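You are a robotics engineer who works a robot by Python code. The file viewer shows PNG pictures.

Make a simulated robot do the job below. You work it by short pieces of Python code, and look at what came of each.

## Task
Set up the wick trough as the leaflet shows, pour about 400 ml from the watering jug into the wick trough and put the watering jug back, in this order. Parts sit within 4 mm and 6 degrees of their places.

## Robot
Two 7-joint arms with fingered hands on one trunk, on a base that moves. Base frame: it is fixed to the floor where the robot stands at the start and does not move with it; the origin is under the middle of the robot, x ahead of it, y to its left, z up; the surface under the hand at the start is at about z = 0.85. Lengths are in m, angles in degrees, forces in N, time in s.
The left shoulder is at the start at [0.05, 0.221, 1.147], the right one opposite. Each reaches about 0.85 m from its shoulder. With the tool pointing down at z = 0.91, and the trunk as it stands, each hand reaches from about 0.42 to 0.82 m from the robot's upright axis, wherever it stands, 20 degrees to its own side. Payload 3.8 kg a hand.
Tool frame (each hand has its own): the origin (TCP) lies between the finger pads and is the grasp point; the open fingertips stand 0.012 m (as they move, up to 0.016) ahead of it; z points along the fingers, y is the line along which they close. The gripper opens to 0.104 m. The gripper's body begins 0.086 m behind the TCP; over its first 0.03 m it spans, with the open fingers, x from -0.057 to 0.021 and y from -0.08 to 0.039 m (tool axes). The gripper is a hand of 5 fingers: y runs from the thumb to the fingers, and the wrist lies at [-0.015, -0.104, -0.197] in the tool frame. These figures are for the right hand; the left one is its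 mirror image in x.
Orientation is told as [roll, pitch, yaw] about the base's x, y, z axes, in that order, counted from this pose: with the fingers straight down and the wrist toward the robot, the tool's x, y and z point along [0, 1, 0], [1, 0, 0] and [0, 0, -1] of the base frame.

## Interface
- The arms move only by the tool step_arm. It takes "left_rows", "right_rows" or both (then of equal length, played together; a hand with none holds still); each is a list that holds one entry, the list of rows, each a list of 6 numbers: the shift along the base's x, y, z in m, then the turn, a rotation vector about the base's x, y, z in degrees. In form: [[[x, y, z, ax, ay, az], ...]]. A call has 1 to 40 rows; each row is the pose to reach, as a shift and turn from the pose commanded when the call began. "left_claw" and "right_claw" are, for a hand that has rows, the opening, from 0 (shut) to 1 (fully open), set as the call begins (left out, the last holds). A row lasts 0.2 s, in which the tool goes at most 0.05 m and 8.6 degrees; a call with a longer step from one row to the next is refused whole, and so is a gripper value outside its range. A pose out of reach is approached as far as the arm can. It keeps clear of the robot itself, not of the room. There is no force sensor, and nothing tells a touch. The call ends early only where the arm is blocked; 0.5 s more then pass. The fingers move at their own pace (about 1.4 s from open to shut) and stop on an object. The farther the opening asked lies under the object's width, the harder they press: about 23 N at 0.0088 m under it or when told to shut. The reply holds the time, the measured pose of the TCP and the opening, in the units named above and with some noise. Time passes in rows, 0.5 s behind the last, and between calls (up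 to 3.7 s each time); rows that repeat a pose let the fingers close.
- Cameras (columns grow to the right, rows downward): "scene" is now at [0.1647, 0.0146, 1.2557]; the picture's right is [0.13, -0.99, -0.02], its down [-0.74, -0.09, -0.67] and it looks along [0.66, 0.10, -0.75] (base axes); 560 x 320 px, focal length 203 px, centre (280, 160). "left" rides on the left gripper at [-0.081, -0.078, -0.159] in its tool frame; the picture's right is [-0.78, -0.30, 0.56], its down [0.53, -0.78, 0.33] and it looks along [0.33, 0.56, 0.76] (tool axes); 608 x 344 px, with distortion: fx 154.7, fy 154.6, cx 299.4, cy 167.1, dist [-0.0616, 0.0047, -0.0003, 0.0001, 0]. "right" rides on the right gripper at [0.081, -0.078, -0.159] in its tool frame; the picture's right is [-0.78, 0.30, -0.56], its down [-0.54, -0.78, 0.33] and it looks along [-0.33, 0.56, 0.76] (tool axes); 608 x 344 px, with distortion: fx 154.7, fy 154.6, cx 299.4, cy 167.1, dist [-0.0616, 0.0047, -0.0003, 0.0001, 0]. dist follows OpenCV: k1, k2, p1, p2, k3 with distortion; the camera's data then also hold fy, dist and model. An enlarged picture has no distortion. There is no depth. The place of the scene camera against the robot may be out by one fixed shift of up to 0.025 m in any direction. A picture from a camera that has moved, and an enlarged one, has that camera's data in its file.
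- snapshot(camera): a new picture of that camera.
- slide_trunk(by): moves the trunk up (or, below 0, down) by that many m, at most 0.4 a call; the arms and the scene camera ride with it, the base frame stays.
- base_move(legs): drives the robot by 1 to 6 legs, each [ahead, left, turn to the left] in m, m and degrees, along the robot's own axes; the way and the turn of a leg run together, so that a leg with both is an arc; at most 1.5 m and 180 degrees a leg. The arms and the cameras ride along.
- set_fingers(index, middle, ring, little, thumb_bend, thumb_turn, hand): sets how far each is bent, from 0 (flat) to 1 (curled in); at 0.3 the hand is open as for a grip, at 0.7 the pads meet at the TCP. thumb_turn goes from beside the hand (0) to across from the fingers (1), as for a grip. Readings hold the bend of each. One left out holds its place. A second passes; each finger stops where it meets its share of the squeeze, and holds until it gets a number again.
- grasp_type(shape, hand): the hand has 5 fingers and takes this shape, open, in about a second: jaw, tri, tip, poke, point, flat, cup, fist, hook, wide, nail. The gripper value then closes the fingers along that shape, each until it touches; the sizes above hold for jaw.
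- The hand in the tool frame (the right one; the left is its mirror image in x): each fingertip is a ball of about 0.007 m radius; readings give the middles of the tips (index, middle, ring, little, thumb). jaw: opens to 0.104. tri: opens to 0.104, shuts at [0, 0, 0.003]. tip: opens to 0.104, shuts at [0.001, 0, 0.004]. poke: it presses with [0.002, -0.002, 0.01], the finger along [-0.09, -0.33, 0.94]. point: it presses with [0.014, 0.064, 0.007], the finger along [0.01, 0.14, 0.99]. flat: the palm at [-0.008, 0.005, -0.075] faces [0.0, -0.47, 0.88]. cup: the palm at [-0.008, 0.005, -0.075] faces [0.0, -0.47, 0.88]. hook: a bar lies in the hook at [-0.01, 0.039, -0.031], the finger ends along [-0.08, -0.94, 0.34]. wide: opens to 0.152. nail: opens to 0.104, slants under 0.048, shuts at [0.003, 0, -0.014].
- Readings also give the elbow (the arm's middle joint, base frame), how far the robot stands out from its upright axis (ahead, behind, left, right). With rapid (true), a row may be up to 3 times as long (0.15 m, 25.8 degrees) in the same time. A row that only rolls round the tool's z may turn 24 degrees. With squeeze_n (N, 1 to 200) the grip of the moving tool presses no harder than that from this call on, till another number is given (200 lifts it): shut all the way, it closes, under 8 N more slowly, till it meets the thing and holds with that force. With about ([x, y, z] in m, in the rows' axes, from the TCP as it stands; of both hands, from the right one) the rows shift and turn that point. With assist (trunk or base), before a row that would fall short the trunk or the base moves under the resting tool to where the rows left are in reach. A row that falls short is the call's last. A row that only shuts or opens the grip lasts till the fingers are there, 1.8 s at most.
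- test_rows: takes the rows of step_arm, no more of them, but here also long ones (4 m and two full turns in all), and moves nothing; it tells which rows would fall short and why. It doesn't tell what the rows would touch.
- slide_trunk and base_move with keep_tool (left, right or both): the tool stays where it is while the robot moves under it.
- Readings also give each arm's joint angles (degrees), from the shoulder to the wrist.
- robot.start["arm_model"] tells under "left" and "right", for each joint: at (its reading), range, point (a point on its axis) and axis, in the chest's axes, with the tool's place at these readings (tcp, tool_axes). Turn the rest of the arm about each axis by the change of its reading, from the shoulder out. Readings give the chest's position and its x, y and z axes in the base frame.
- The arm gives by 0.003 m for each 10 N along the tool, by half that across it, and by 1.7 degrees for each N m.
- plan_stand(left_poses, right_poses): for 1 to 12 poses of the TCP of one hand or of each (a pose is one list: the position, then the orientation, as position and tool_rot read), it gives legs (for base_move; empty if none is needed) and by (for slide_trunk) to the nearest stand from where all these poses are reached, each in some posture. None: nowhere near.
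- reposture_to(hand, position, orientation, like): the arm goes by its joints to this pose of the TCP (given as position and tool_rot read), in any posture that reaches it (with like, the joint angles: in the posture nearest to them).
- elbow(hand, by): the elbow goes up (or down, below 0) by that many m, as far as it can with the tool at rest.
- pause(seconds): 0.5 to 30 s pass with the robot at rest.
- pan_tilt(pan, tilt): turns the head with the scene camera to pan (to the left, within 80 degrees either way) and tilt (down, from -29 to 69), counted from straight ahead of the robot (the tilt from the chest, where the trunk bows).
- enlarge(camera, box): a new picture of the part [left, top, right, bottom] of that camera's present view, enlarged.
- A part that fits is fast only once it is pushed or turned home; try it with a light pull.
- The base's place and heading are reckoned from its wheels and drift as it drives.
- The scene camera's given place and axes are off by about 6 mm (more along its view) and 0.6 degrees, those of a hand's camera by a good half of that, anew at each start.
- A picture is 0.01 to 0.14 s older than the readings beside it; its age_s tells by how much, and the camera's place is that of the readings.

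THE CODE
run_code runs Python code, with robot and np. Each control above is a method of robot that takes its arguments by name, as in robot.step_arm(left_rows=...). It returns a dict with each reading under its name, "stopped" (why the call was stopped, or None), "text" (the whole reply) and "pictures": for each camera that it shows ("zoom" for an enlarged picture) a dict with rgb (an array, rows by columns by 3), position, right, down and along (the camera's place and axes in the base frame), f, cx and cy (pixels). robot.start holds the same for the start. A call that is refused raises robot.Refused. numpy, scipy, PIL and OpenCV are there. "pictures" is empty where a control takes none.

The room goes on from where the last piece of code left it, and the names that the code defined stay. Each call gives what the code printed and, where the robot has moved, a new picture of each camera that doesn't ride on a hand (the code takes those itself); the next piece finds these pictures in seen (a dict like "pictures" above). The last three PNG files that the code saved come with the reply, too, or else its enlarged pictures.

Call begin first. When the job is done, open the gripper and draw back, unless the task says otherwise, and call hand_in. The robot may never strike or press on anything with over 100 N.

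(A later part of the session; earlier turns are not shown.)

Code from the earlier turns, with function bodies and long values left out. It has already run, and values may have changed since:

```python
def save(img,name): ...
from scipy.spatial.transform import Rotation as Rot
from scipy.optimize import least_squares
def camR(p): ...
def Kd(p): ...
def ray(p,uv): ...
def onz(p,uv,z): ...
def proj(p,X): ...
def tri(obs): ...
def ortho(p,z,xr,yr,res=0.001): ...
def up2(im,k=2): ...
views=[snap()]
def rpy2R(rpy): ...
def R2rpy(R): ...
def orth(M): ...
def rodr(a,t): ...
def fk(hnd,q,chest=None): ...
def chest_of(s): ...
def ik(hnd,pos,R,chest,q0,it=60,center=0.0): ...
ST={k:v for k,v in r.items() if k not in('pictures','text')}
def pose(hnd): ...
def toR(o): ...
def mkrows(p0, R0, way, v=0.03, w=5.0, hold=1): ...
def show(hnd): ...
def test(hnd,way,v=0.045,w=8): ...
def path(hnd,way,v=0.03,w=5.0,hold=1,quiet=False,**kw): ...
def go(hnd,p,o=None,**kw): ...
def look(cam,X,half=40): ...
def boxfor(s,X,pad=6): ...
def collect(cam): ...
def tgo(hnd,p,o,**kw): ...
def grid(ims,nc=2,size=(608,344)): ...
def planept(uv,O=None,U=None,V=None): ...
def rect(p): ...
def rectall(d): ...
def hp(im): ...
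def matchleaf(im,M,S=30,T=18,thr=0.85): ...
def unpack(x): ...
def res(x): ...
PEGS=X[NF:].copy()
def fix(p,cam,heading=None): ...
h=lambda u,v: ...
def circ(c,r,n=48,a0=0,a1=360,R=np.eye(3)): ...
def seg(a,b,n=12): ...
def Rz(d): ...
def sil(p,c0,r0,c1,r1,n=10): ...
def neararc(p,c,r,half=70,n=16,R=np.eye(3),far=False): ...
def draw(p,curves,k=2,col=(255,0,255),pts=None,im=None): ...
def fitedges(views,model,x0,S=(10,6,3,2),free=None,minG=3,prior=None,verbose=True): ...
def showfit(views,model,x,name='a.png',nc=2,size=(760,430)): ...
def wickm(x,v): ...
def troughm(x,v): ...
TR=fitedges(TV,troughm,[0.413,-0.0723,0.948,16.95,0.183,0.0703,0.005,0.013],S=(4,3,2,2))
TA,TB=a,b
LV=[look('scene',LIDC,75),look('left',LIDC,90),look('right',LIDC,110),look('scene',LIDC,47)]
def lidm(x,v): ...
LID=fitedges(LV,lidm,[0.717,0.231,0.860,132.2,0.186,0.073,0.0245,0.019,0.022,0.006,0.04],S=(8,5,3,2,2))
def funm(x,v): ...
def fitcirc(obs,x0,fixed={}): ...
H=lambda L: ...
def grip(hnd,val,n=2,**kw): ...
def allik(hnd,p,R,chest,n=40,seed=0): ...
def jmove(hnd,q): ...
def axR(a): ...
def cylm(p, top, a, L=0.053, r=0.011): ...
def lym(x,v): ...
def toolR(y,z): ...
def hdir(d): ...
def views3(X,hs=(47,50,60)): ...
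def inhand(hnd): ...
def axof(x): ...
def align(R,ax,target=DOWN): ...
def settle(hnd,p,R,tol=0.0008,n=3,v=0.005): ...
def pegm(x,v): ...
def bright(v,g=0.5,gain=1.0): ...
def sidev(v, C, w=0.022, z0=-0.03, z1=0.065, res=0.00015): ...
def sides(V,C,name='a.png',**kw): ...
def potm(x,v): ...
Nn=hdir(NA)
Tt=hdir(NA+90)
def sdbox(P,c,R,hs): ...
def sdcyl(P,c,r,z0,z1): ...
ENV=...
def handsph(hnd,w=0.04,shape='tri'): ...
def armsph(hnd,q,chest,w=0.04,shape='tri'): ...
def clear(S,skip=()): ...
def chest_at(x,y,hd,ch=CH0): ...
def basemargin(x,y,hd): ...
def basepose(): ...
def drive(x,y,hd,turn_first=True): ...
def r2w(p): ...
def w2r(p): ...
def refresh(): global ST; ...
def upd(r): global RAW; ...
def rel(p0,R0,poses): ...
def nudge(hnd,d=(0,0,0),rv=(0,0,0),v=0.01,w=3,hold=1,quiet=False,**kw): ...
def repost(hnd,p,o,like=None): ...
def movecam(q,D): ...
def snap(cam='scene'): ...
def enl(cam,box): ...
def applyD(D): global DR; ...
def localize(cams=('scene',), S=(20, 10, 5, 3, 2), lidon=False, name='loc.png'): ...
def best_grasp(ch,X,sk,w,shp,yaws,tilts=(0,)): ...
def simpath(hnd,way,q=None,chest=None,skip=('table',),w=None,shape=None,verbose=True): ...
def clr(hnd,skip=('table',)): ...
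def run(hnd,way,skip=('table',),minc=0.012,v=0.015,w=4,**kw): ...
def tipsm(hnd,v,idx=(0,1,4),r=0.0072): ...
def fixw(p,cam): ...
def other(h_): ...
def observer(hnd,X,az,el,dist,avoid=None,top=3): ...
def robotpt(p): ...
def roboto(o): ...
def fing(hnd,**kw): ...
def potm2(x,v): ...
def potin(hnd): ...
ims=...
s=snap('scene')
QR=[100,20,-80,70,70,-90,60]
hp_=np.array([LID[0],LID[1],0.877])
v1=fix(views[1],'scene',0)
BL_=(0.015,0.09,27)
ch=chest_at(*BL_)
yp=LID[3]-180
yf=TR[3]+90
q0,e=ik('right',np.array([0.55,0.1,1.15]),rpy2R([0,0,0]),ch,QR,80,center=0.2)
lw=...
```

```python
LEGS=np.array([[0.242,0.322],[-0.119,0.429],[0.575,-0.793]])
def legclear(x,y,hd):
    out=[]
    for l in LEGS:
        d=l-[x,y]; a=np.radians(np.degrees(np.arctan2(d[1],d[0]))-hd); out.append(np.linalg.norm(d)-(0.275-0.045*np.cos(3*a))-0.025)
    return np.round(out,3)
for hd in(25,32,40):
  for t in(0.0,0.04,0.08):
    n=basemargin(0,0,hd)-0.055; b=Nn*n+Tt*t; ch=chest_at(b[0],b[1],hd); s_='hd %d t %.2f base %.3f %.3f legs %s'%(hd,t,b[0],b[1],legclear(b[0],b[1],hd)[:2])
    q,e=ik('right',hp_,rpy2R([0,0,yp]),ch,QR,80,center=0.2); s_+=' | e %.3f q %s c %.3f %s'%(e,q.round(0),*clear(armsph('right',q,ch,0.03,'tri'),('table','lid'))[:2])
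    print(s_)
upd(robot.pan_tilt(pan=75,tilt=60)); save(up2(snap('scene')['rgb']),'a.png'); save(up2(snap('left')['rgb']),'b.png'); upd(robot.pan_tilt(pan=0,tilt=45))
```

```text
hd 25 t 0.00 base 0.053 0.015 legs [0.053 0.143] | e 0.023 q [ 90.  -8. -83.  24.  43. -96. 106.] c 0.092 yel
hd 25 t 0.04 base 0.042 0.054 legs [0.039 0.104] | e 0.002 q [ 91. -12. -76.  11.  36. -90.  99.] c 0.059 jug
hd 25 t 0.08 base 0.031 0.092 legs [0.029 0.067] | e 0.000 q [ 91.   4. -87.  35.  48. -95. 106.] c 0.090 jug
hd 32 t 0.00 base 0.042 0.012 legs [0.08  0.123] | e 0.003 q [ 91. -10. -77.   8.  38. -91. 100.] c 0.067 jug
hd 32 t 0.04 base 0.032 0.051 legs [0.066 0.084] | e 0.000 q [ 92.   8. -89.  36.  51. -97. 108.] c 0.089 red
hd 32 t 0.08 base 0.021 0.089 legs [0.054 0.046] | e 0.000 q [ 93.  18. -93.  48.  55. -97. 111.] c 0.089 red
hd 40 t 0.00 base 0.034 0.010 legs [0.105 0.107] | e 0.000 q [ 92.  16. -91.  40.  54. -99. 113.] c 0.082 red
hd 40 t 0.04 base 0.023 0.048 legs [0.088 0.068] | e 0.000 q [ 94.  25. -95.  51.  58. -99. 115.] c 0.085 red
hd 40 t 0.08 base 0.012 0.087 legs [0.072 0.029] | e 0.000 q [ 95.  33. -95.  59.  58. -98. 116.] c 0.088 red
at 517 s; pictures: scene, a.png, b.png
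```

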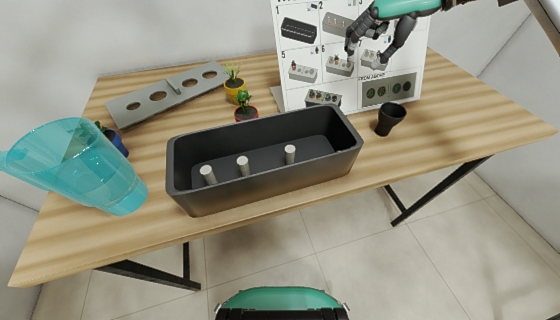

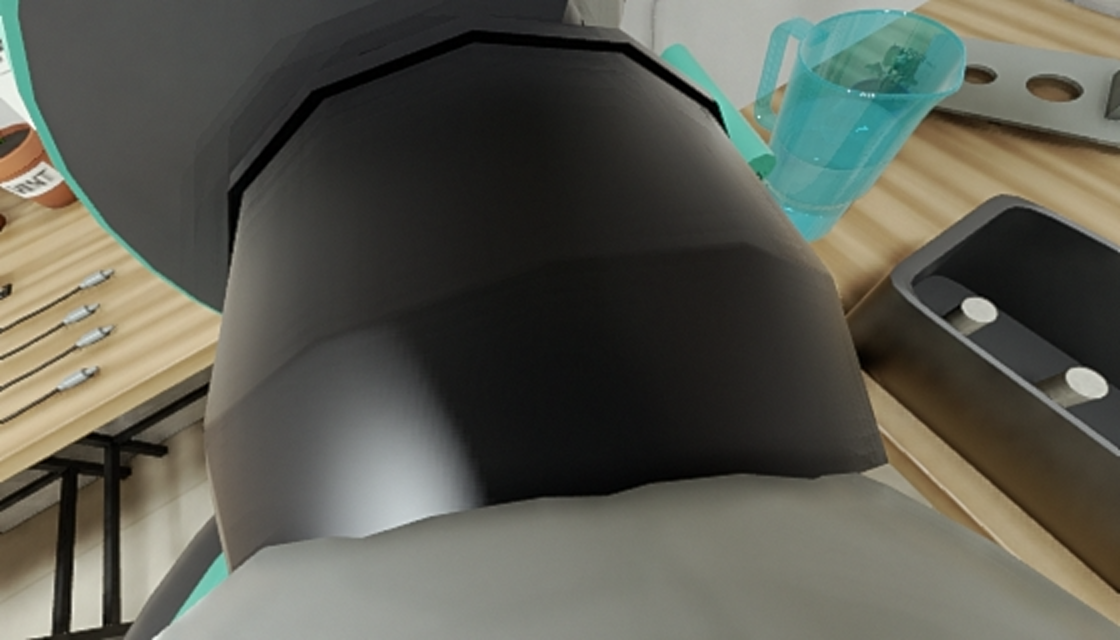

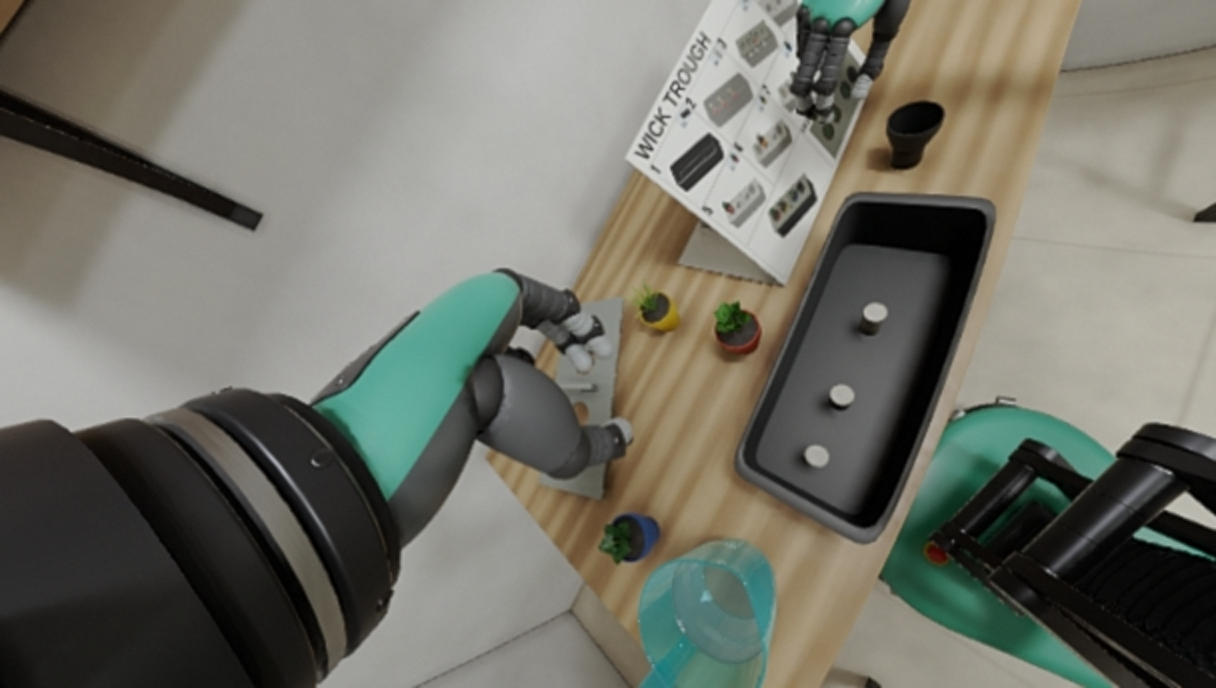

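```python
ok=run('right',[([0.48,-0.33,1.12],[0,-10,40]),(robotpt([0.44,-0.15,1.17]),roboto([0,0,5]))],v=0.02)
ok=ok and run('left',[(robotpt([0.40,0.16,1.22]),roboto([0,-5,-15]))],v=0.02)
if ok:
    drive(0.0,0.01,40,turn_first=True); upd(robot.pan_tilt(pan=-40,tilt=42)); upd(robot.pause(seconds=0.5)); localize(); print(legclear(*basepose()))
    show('left'); show('right')
```

```text
[ 0.48 -0.33  1.12] [  0. -10.  40.] err 0.0002 q [ 72.  70. -32. 115.  95. -77.   2.] elb [ 0.17 -0.59  1.11] clear 0.081 leaf 18
[ 0.437 -0.253  1.17 ] [0. 0. 5.] err 0.0002 q [  98.   47.  -46.  119.   76. -111.   56.] elb [ 0.27 -0.52  1.16] clear 0.176 trough 14
right [0.4804, -0.3311, 1.1204] [-0.2, -9.6, 40.0] w 0.0362 q [71.7, 69.4, -30.9, 115.1, 93.9, -77.7, 2.1] elb [0.167, -0.592, 1.108] chest [0.0133, -0.1004, 1.1451]
right [0.4383, -0.2509, 1.1684] [0.1, -0.4, 5.1] w 0.0363 q [101.4, 49.1, -50.0, 119.6, 78.0, -108.3, 56.7] elb [0.257, -0.528, 1.168] chest [0.0123, -0.101, 1.1458]
clear now 0.209 trough 14
[0.399 0.057 1.22 ] [  0.  -5. -15.] err 0.0001 q [131.  62. -72. 122.  97. -92.  48.] elb [0.18 0.36 1.23] clear 0.166 jug 11
left [0.3995, 0.0558, 1.2182] [0.4, -5.2, -15.4] w 0.0381 q [129.7, 61.7, -70.5, 122.0, 96.5, -92.9, 48.6] elb [0.186, 0.363, 1.234] chest [0.0127, -0.101, 1.1457]
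clear now 0.180 jug 26
base [-0.0029, 0.0127, 40.7] margin 0.089
leaf n 44 D [ 0.0001  0.0003 -0.1522] med 0.09
fit [ 0.0004  0.0017 -0.2641] n 323 med|e| 0.24
DR [ 0.0033  0.0043 -0.8645] base [-0.0025, 0.0141, 40.44] margin 0.088
[0.131 0.088 0.704]
left [0.2005, 0.3955, 1.218] [0.4, -5.2, 25.24] w 0.0381 q [129.7, 61.8, -70.5, 122.0, 96.5, -92.9, 48.5] elb [-0.161, 0.491, 1.233] chest [0.011, 0.0245, 1.1451]
right [0.4293, 0.1878, 1.1691] [0.1, -0.3, 45.74] w 0.0362 q [101.4, 49.2, -49.9, 119.7, 78.1, -108.4, 56.6] elb [0.473, -0.144, 1.172] chest [0.011, 0.0245, 1.1451]
at 530 s; pictures: scene, loc.png
```

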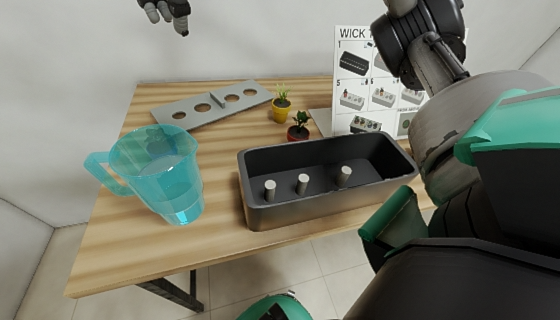

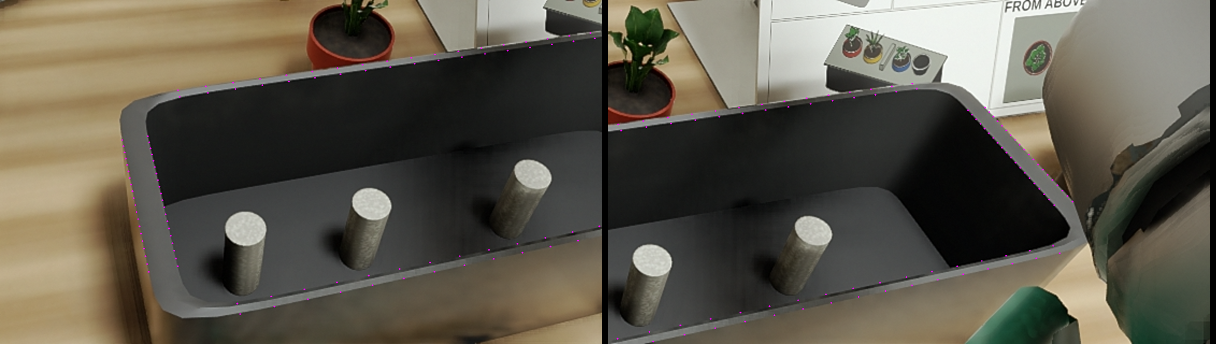

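```python
b=basepose(); drive(0.024,0.028,b[2]); upd(robot.pause(seconds=0.5)); localize(); print(legclear(*basepose()))
grip('right',0.36,2,squeeze_n=200)
oL=[0,0,yp]
way=[([0.56,0.20,1.10],[0,0,0]),([LID[0]-0.02,LID[1],1.0],[0,0,-40]),([LID[0],LID[1],0.95],oL)]
print(test('right',way+[([LID[0],LID[1],0.875],oL)])['text'])
ok=run('right',way,skip=('table','lid'),v=0.015)
if ok:
    upd(robot.pause(seconds=0.5))
    V=[look('scene',[LID[0],LID[1],0.86],70),look('right',[LID[0],LID[1],0.86],130),look('left',[LID[0],LID[1],0.86],70)]
    L2=fitedges(V[:2],lidm,LID,S=(6,4,3,2),free=[0,1,2,3]); showfit(V,lidm,L2)
```

```text
base [0.0262, 0.0328, 40.34] margin 0.056
leaf n 36 D [ 0.0005 -0.0007  0.0033] med 0.06
fit [-0.0002 -0.     -0.0165] n 284 med|e| 0.26
DR [ 0.003   0.0043 -0.881 ] base [0.0257, 0.0326, 40.32] margin 0.056
[0.096 0.083 0.707]
right w 0.0362 bend [0.55, 0.55, 0.95, 0.96, 0.56, 1.0] tips [[0.0084, 0.0261, 0.0038], [-0.0099, 0.0252, 0.0036], [-0.0254, -0.0069, -0.0558], [-0.036, -0.009, -0.0617], [-0.0005, -0.0272, 0.0033]]
every row is in reach
right fingertips at the last pose, as now bent (base frame): [[0.732, 0.224, 0.871], [0.719, 0.212, 0.871], [0.686, 0.227, 0.931], [0.676, 0.221, 0.937], [0.691, 0.258, 0.872]]
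[0.56 0.2  1.1 ] [0. 0. 0.] err 0.0001 q [ 109.   49.  -75.  109.   65. -113.   89.] elb [ 0.5  -0.12  1.18] clear 0.122 jug 11
[0.696 0.232 1.   ] [  0.   0. -40.] err 0.0001 q [ 102.   29.  -85.   63.   54. -110.  106.] elb [ 0.49 -0.02  1.16] clear 0.114 stand 30
[0.716 0.232 0.95 ] [  0.   0. -49.] err 0.0001 q [  98.   23.  -86.   50.   53. -107.  110.] elb [0.48 0.01 1.14] clear 0.103 red 30
right [0.5586, 0.1987, 1.099] [-0.1, 0.0, -0.08] w 0.0363 q [118.1, 50.0, -85.6, 109.2, 70.2, -108.5, 91.4] elb [0.492, -0.13, 1.21] chest [0.037, 0.0406, 1.1431]
right [0.697, 0.2327, 1.0012] [0.1, 0.3, -39.98] w 0.0363 q [108.7, 29.4, -96.6, 63.2, 63.8, -105.9, 108.1] elb [0.491, -0.019, 1.18] chest [0.0372, 0.0407, 1.1429]
right [0.7155, 0.2319, 0.948] [0.0, -0.3, -49.38] w 0.0363 q [102.7, 23.1, -98.3, 49.9, 63.2, -103.3, 112.8] elb [0.478, 0.014, 1.155] chest [0.0363, 0.0393, 1.1447]
clear now 0.107 wall 9
fit [  0.7147   0.2309   0.8622 130.6139   0.1873   0.0766   0.0239   0.018    0.0206   0.0056   0.0372] n 315 med|e| 0.6
at 541 s; pictures: scene, loc.png, a.png
```

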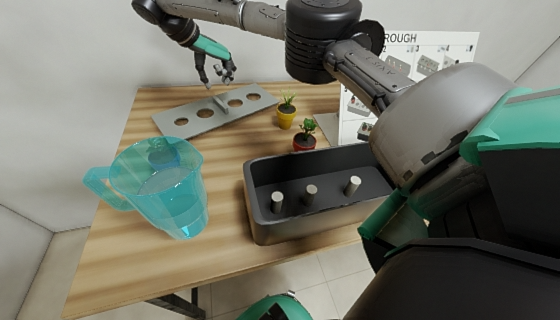

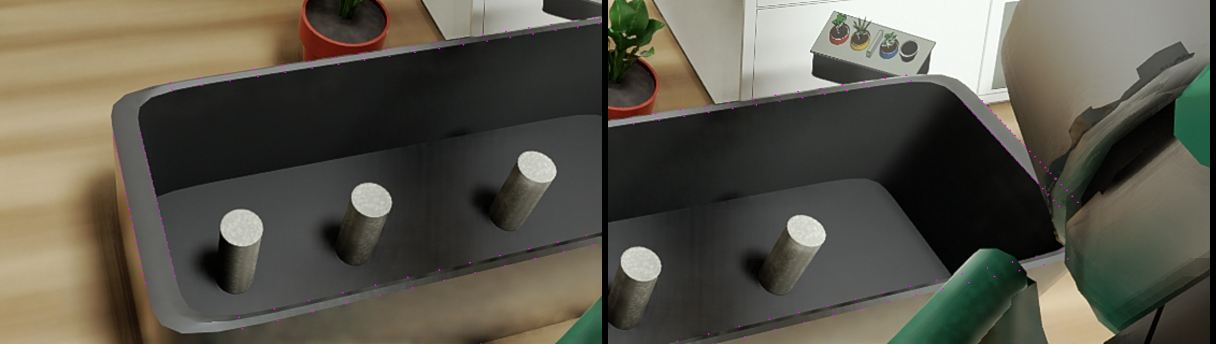

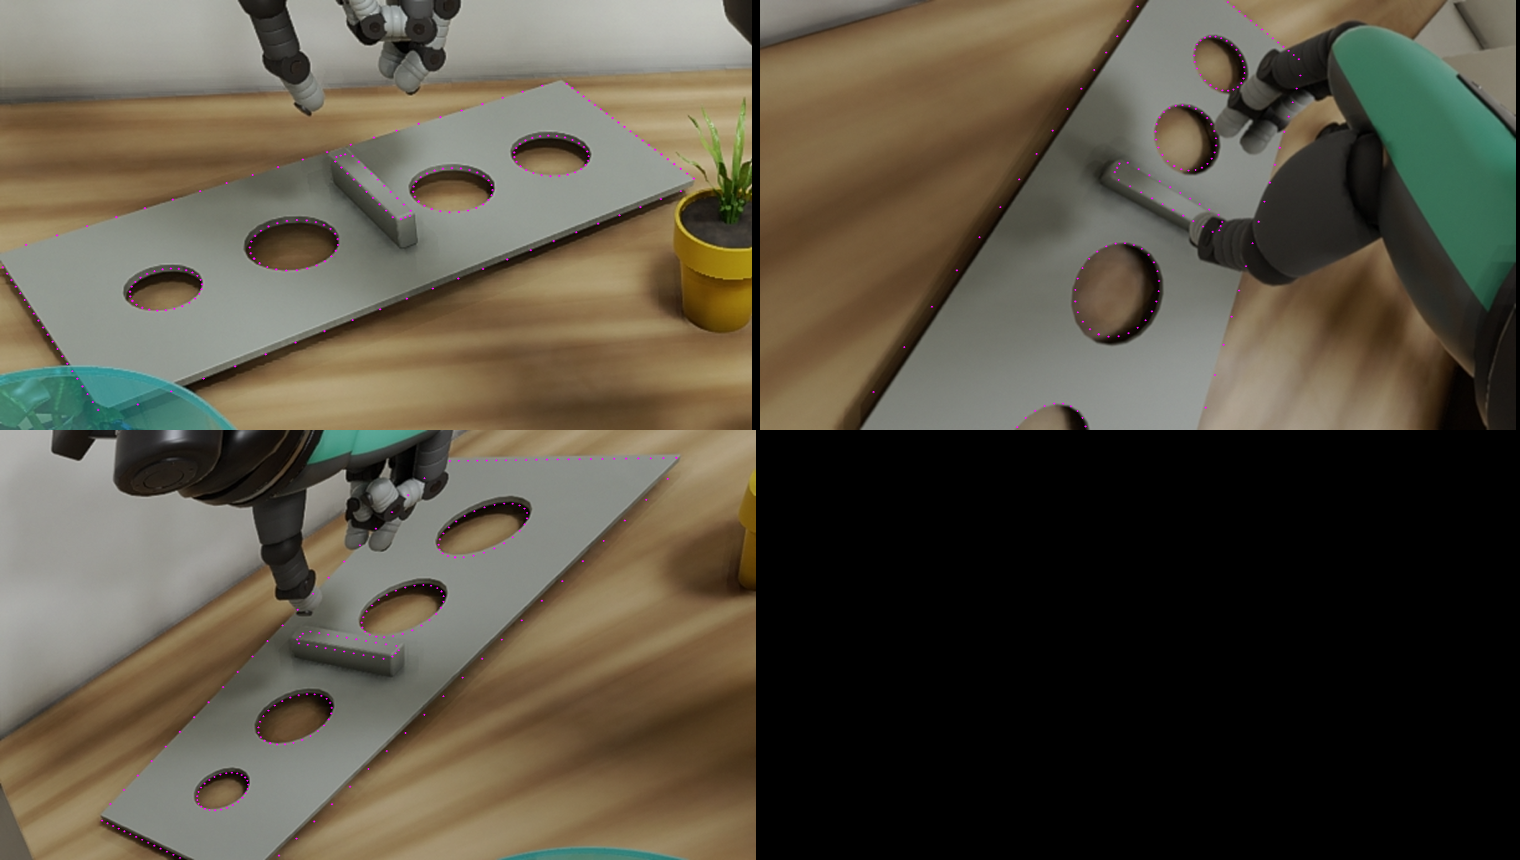

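```python
def lidcurves(c0,R,d,v):
    a,b,th,r1,r2,s1,s2,hh,ha,hb=d; out=[]; cp=R.T@(v['position']-c0)
    for nrm,P,Q,lim in [((0,1),(-a,b),(a,b),b),((0,-1),(-a,-b),(a,-b),b),((1,0),(a,-b),(a,b),a),((-1,0),(-a,-b),(-a,b),a)]:
        near=cp[:2]@nrm>lim
        out.append(seg([*P,0],[*Q,0],26)[1:-1]@R.T+c0)
        if near: out.append(seg([*P,-th],[*Q,-th],26)[1:-1]@R.T+c0)
    for s,rr in((-s2,r1),(-s1,r1),(s1,r1),(s2,r2)):
        cc=c0+R@[s,0,0]
        out.append(neararc(v,cc,rr,80,14,R=R)); out.append(neararc(v,cc-R[:,2]*th,rr,60,12,R=R,far=True)); out.append(neararc(v,cc,rr,50,8,R=R,far=True))
    return out
def lidm2(x,v): return lidcurves(np.array(x[:3]),Rz(x[3]),x[4:],v)
L3=fitedges(LV+V,lidm2,[0.7153,0.2312,0.863,130.65,0.187,0.0745,0.005,0.0248,0.019,0.052,0.1253,0.02,0.006,0.037],S=(2,2,2,2),free=range(11)); showfit(LV+V,lidm2,L3,'a.png',2,(760,430))
```

```text
fit [  0.7135   0.2315   0.8643 130.6673   0.1857   0.0735   0.0042   0.0255   0.0193   0.0522   0.1255   0.02     0.006    0.037 ] n 1462 med|e| 0.32
at 541 s; pictures: a.png
```

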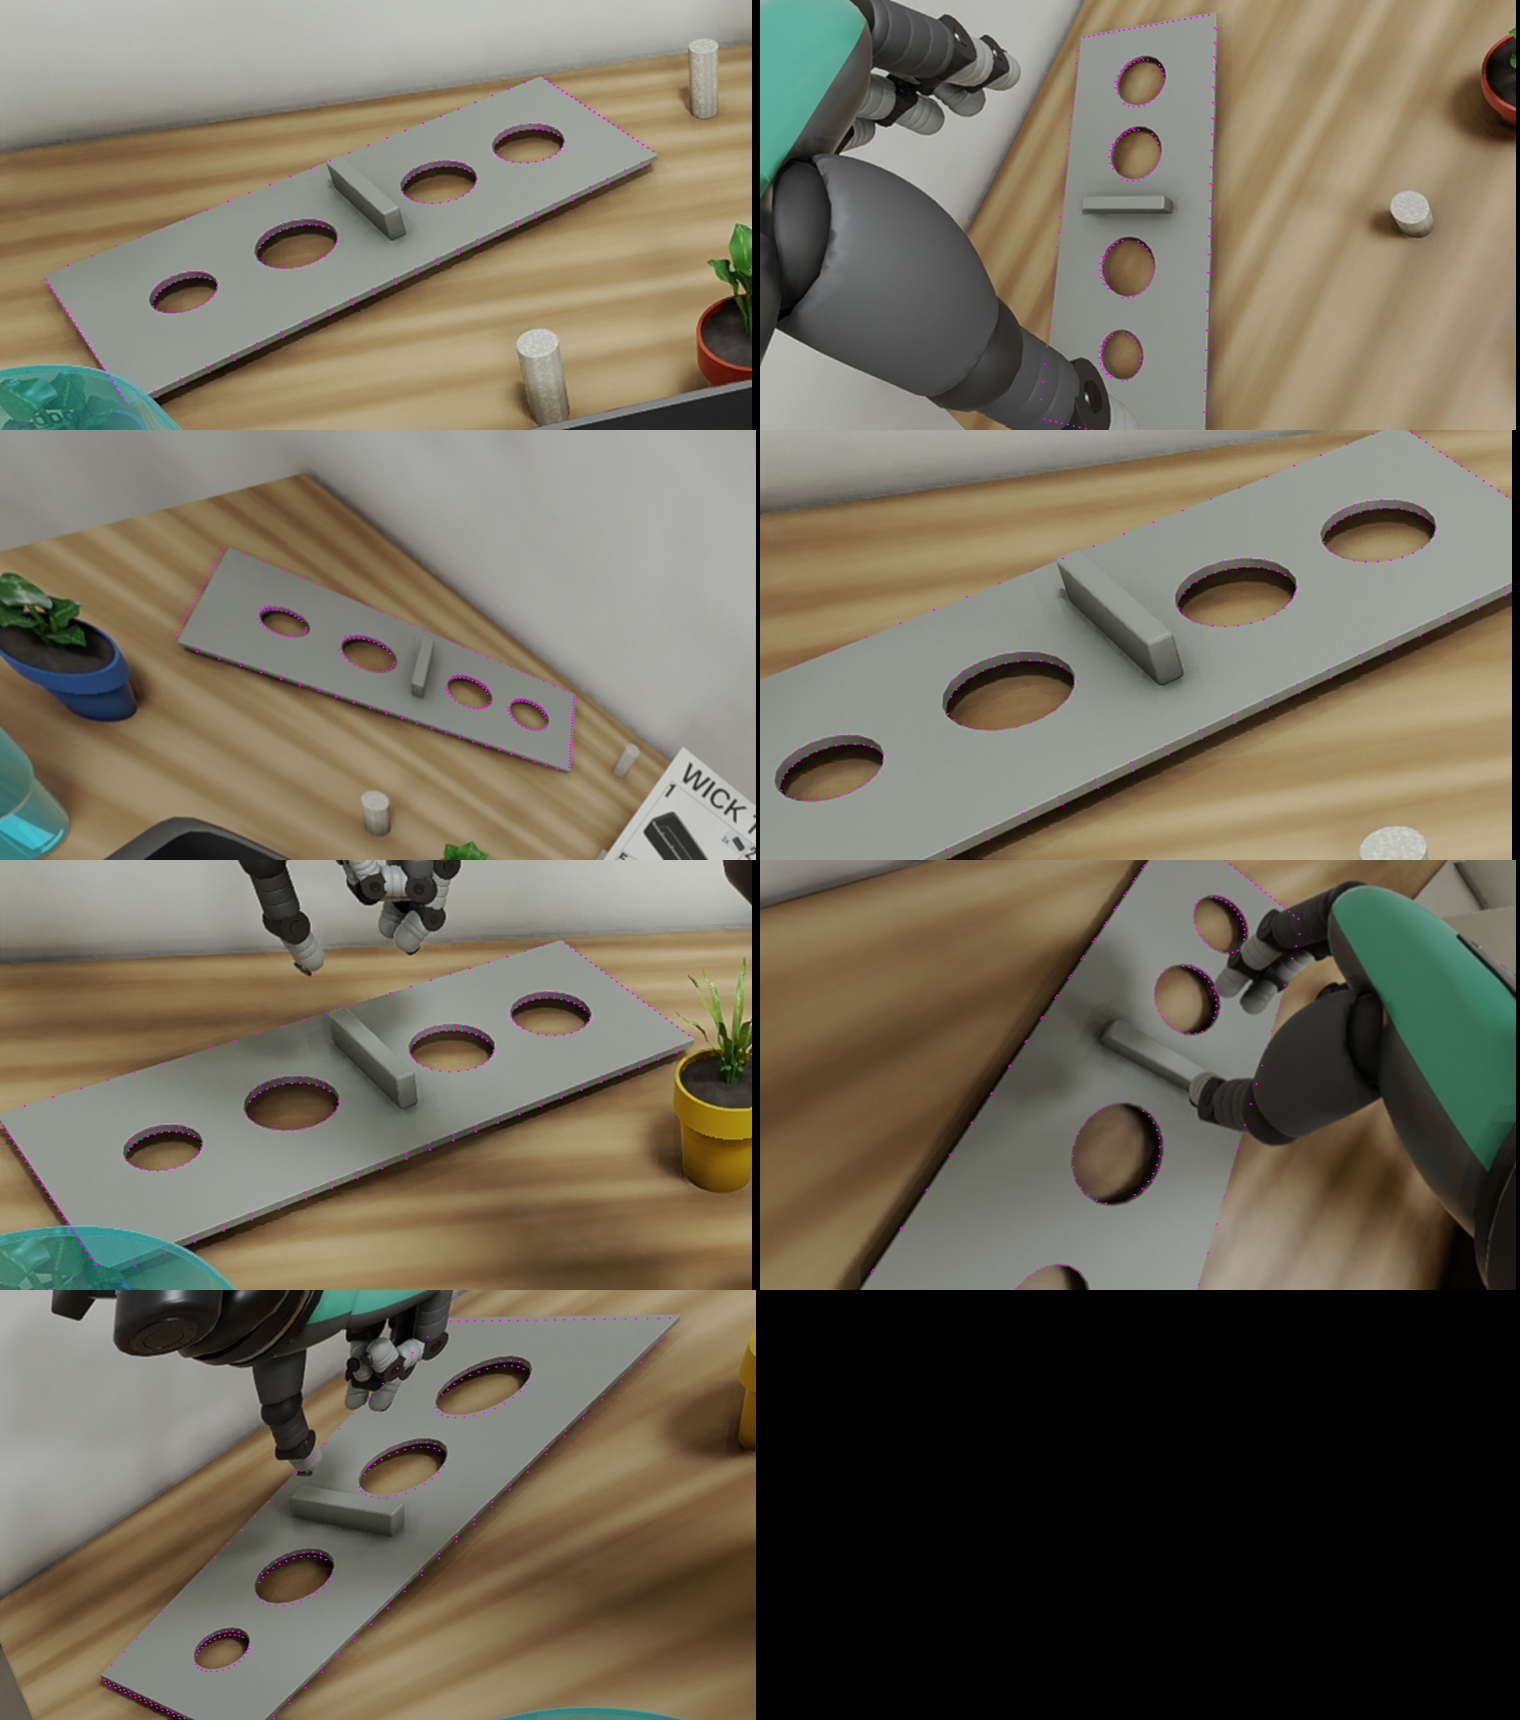

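```python
LD=L3[4:].copy(); LID=np.r_[L3[:4],LID[4:]]
go('right',[L3[0],L3[1],0.905],oL,v=0.006); upd(robot.pause(seconds=0.5))
V=[look('scene',[L3[0],L3[1],0.87],47),look('right',[L3[0],L3[1],0.87],110)]
L4=fitedges(V[1:],lidm2,L3,S=(4,3,2),free=[0,1,3])
def handlem(c0,R):
    a,b,hh=0.006,0.037,0.0205; return [seg([*P,hh],[*Q,hh],12)@R.T+c0 for P,Q in [((a,-b),(a,b)),((-a,-b),(-a,b)),((-a,b),(a,b)),((-a,-b),(a,-b))]]
save(np.vstack([draw(v,lidm2(L4,v)+handlem(L4[:3],Rz(L4[3]))+tipsm('right',v))[:640,:1120] for v in V]),'a.png')
```

```text
right [0.7136, 0.2312, 0.9053] [-0.1, -0.4, -49.18] w 0.0363 q [98.4, 22.9, -98.1, 49.9, 61.7, -100.4, 115.1] elb [0.479, 0.013, 1.135] chest [0.0362, 0.0391, 1.1447]
fit [  0.714    0.2297   0.8643 130.5004   0.1857   0.0735   0.0042   0.0255   0.0193   0.0522   0.1255   0.02     0.006    0.037 ] n 116 med|e| 0.47
at 544 s; pictures: scene, a.png
```

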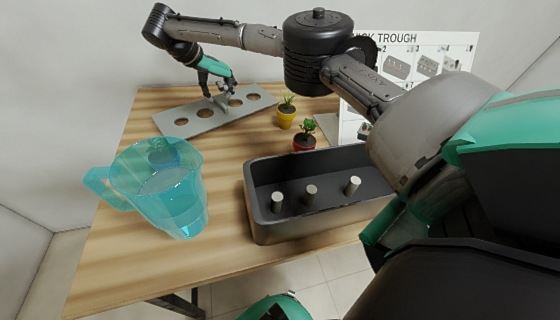

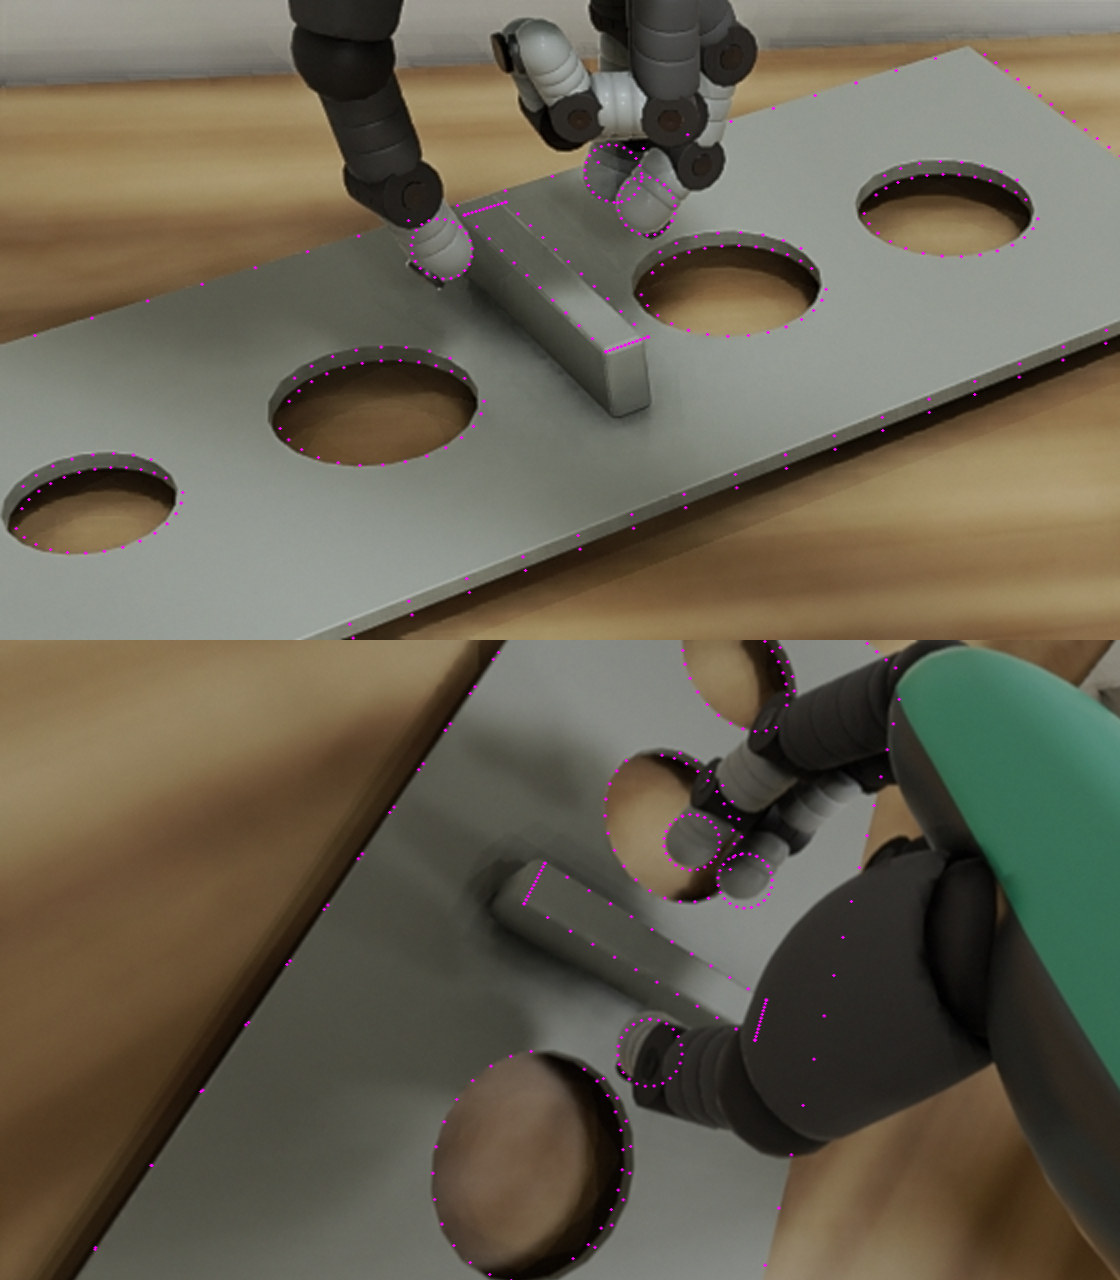

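```python
tp=np.array([0.714,0.2302,0.8778])
go('right',tp,oL,v=0.004); settle('right',tp,oL)
grip('right',0.0,6,squeeze_n=8); grip('right',0.0,4,squeeze_n=200)
nudge('right',[0,0,0.025],v=0.003,hold=2); upd(robot.pause(seconds=1.0)); print(ST['right_fingertips'])
def lidin(x,v):
    S=v['ST']; p=np.array(S['right_position']); R=rpy2R(S['right_tool_rot']); c0,Rl=lidpose(x,p,R); return lidcurves(c0,Rl,LD,v)
RL0=np.array([[0,-1,0],[-1,0,0],[0,0,-1.]]).T
def lidpose(x,p,R): return p+R@x[:3], R@Rot.from_rotvec(x[3:6],degrees=True).as_matrix()@RL0
p,R=pose('right'); V=[look('scene',p,75),look('right',p,150),look('left',p,80)]
IL=fitedges(V[:2],lidin,[0,0,0.0135,0,0,0],S=(10,6,4,2,2)); showfit(V,lidin,IL)
```

```text
right [0.7148, 0.2297, 0.8784] [-0.1, 0.0, -49.28] w 0.0363 q [95.7, 23.1, -97.8, 49.5, 60.9, -98.2, 116.1] elb [0.48, 0.012, 1.121] chest [0.0363, 0.0391, 1.1447]
right [0.716, 0.2298, 0.8768] [-0.1, 0.1, -49.28] w 0.0363 q [95.6, 22.8, -97.8, 49.0, 60.8, -98.1, 115.9] elb [0.479, 0.015, 1.123] chest [0.0362, 0.0392, 1.1447]
right w 0.0142 bend [0.62, 0.67, 0.98, 0.99, 0.67, 1.0] tips [[0.0092, 0.0188, 0.0036], [-0.0076, 0.0108, 0.0038], [-0.0243, -0.0073, -0.0591], [-0.0361, -0.0076, -0.0655], [-0.0005, -0.0108, 0.0034]]
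right w 0.0103 bend [0.68, 0.67, 1.0, 1.0, 0.68, 1.0] tips [[0.0085, 0.0139, 0.002], [-0.0067, 0.0106, 0.0046], [-0.0251, -0.0051, -0.0652], [-0.0366, -0.0063, -0.0696], [0.0025, -0.0092, 0.0021]]
right [0.7131, 0.2296, 0.9005] [-0.1, 0.2, -49.18] w 0.0102 q [98.4, 23.4, -99.0, 50.3, 62.7, -99.7, 115.4] elb [0.479, 0.011, 1.134] chest [0.036, 0.0408, 1.1463]
[[0.0085, 0.0139, 0.002], [-0.0062, 0.0098, 0.0036], [-0.0251, -0.0051, -0.0652], [-0.0366, -0.0063, -0.0696], [0.0014, -0.0107, 0.0026]]
Traceback (most recent call last):
  File "code98", line 11, in <module>
    IL=fitedges(V[:2],lidin,[0,0,0.0135,0,0,0],S=(10,6,4,2,2)); showfit(V,lidin,IL)
  File "code17", line 48, in fitedges
    so=least_squares(rs,x[free],loss='cauchy',f_scale=max(0.7,s/3),x_scale='jac'); x[free]=so.x
  File "code17", line 45, in rs
    out=[((proj(v,np.vstack(model(xx,v)))-t)*nn).sum(1)[ok] for v,(t,nn,ok) in zip(views,T)]
           ~~~~~~~~~~~~~~~~~~~~~~~~~~~~~~^~
ValueError: operands could not be broadcast together with shapes (256,2) (280,2)
at 555 s; pictures: scene, 1010_zoom.png, 1012_zoom.png, 1014_zoom.png
```

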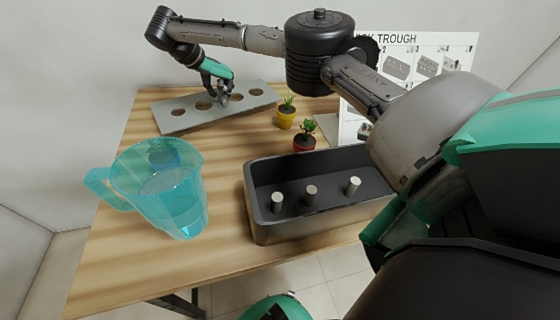

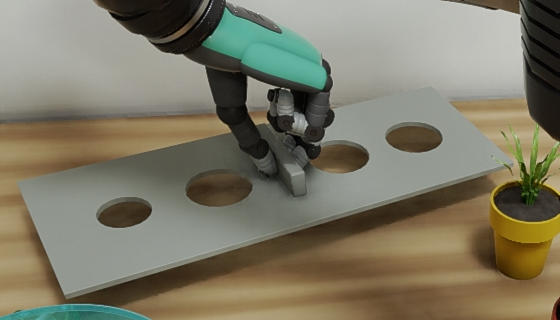

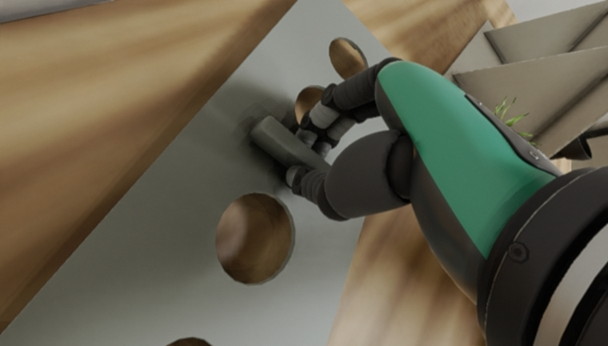

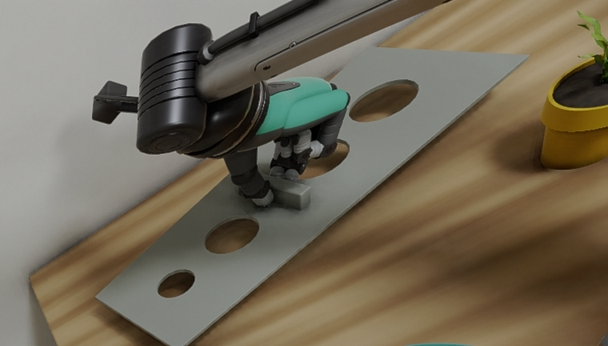

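```python
def lidcurves(c0,R,d,v):
    a,b,th,r1,r2,s1,s2,hh,ha,hb=d; out=[]; cp=R.T@(v['position']-c0)
    for nrm,P,Q,lim in [((0,1),(-a,b),(a,b),b),((0,-1),(-a,-b),(a,-b),b),((1,0),(a,-b),(a,b),a),((-1,0),(-a,-b),(-a,b),a)]:
        k=np.clip((cp[:2]@nrm-lim)/0.01,0,1)
        out.append(seg([*P,0],[*Q,0],26)[1:-1]@R.T+c0); out.append(seg([*P,-th*k],[*Q,-th*k],26)[1:-1]@R.T+c0)
    for s,rr in((-s2,r1),(-s1,r1),(s1,r1),(s2,r2)):
        cc=c0+R@[s,0,0]
        out.append(neararc(v,cc,rr,80,14,R=R)); out.append(neararc(v,cc-R[:,2]*th,rr,60,12,R=R,far=True)); out.append(neararc(v,cc,rr,50,8,R=R,far=True))
    return out
# start from the four corners in the head camera's picture
cor=np.array([[LD[0],-LD[1],0],[-LD[0],-LD[1],0],[-LD[0],LD[1],0],[LD[0],LD[1],0]])
def rs(x):
    c0,Rl=lidpose(x,p,R); return np.r_[(proj(V[0],cor[[0,1,3]]@Rl.T+c0)-np.array([[19,181],[432,86],[65,296]])).ravel(),(x[:3]-[0,0,0.0135])*1500]
x0=least_squares(rs,[0,0,0.0135,0,0,0]).x; print(x0)
IL=fitedges(V[:2],lidin,x0,S=(5,4,2,2)); showfit(V,lidin,IL)
```

```text
[ 0.001   0.0014  0.0123 -0.608   1.4271  6.9135]
fit [ 0.0027  0.0015  0.0113 -0.6417  0.896   6.6201] n 479 med|e| 0.25
at 555 s; pictures: a.png
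```

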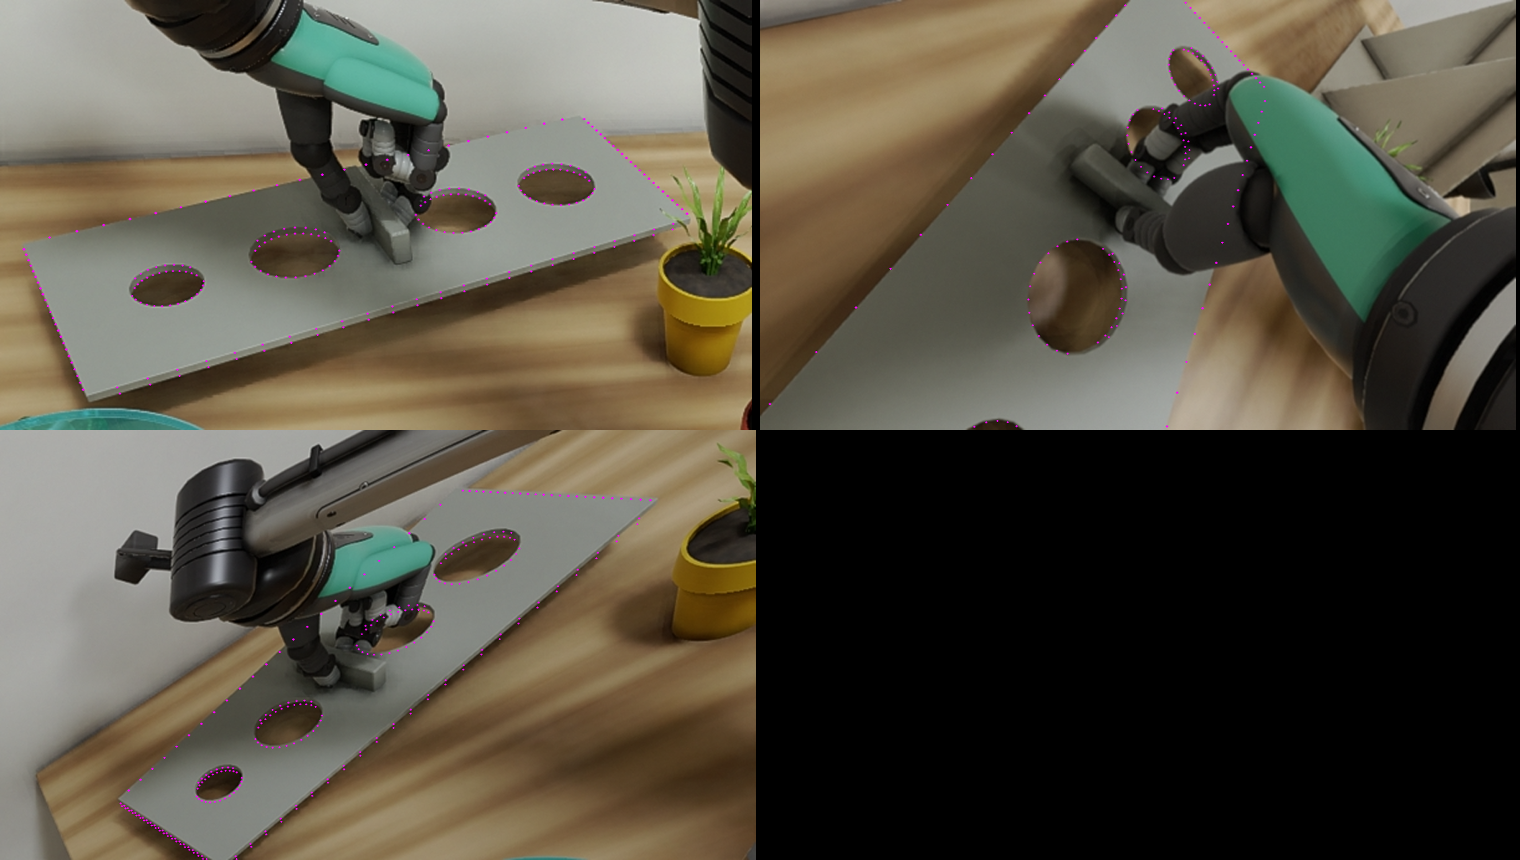

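```python
def lidclear(p,R,skip=('table','lid')):
    c0,Rl=lidpose(IL,p,R); g=np.array([[x,y,-0.006] for x in np.linspace(-0.186,0.186,13) for y in np.linspace(-0.0735,0.0735,5)])
    return clear(np.c_[g@Rl.T+c0,np.full(len(g),0.008)],skip)
go('right',[0.71,0.235,0.99],oL,v=0.006); go('right',[0.685,0.235,1.085],[0,0,yp+6],v=0.008); upd(robot.pause(seconds=1.0)); print(ST['right_fingertips'])
p,R=pose('right'); V=[look('scene',p,130),look('right',p,150),look('left',p,110)]
IL=fitedges(V[:2],lidin,IL,S=(8,5,4,2,2)); showfit(V,lidin,IL)
yf=TR[3]+90+IL[5]
way=[([0.57,0.19,1.10],[0,0,-20]),([0.52,0.15,1.10],[0,0,40]),([0.50,0.14,1.10],[0,0,yf+24])]
simpath('right',way,skip=('table','lid')); print(test('right',way)['text'])
print(min((lidclear(*a) for a in mkrows(p,R,way,0.02,5,0)),key=lambda c:c[0]))
```

```text
right [0.7104, 0.235, 0.9914] [0.2, -0.2, -49.28] w 0.01 q [105.5, 22.6, -95.4, 49.8, 62.1, -107.3, 110.7] elb [0.476, 0.012, 1.172] chest [0.0359, 0.0407, 1.1463]
right [0.686, 0.236, 1.0838] [-0.2, -0.1, -43.18] w 0.0098 q [113.6, 24.4, -92.7, 55.7, 63.0, -114.0, 104.0] elb [0.474, -0.004, 1.215] chest [0.0359, 0.0403, 1.1489]
[[0.0075, 0.0125, 0.0009], [-0.01, 0.0102, 0.0043], [-0.0251, -0.0051, -0.0652], [-0.0366, -0.0063, -0.0696], [0.0004, -0.0096, 0.003]]
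fit [-0.0009  0.0003  0.011  -1.8231 -1.04    7.2323] n 490 med|e| 0.25
[0.57 0.19 1.1 ] [  0.   0. -20.] err 0.0001 q [ 125.   45.  -97.  103.   76. -113.  109.] elb [ 0.49 -0.11  1.24] clear 0.125 bracket 2
[0.52 0.15 1.1 ] [-0. -0. 40.] err 0.0001 q [126.  73. -90. 126.  82. -85.  54.] elb [ 0.46 -0.24  1.2 ] clear 0.131 jug 11
[0.5  0.14 1.1 ] [  0.   0. 138.] err 0.0001 q [115.  67. -86.  99. 133. -90. -58.] elb [ 0.48 -0.21  1.19] clear 0.109 jug 15
right hand would fall short: row 25 (row 25: joint 3, 7 at its end (1 is at the shoulder); short by 0.002 m and 122.0 degrees; another posture of the arm reaches the last pose; with assist the robot looks for a place from which the rows are in reach)
right fingertips at the last pose, as now bent (base frame): [[0.48, 0.145, 1.101], [0.494, 0.156, 1.098], [0.515, 0.158, 1.167], [0.524, 0.166, 1.172], [0.503, 0.136, 1.099]]
(np.float64(0.0368611690595167), 'jug', 64)
at 563 s; pictures: scene, a.png
```

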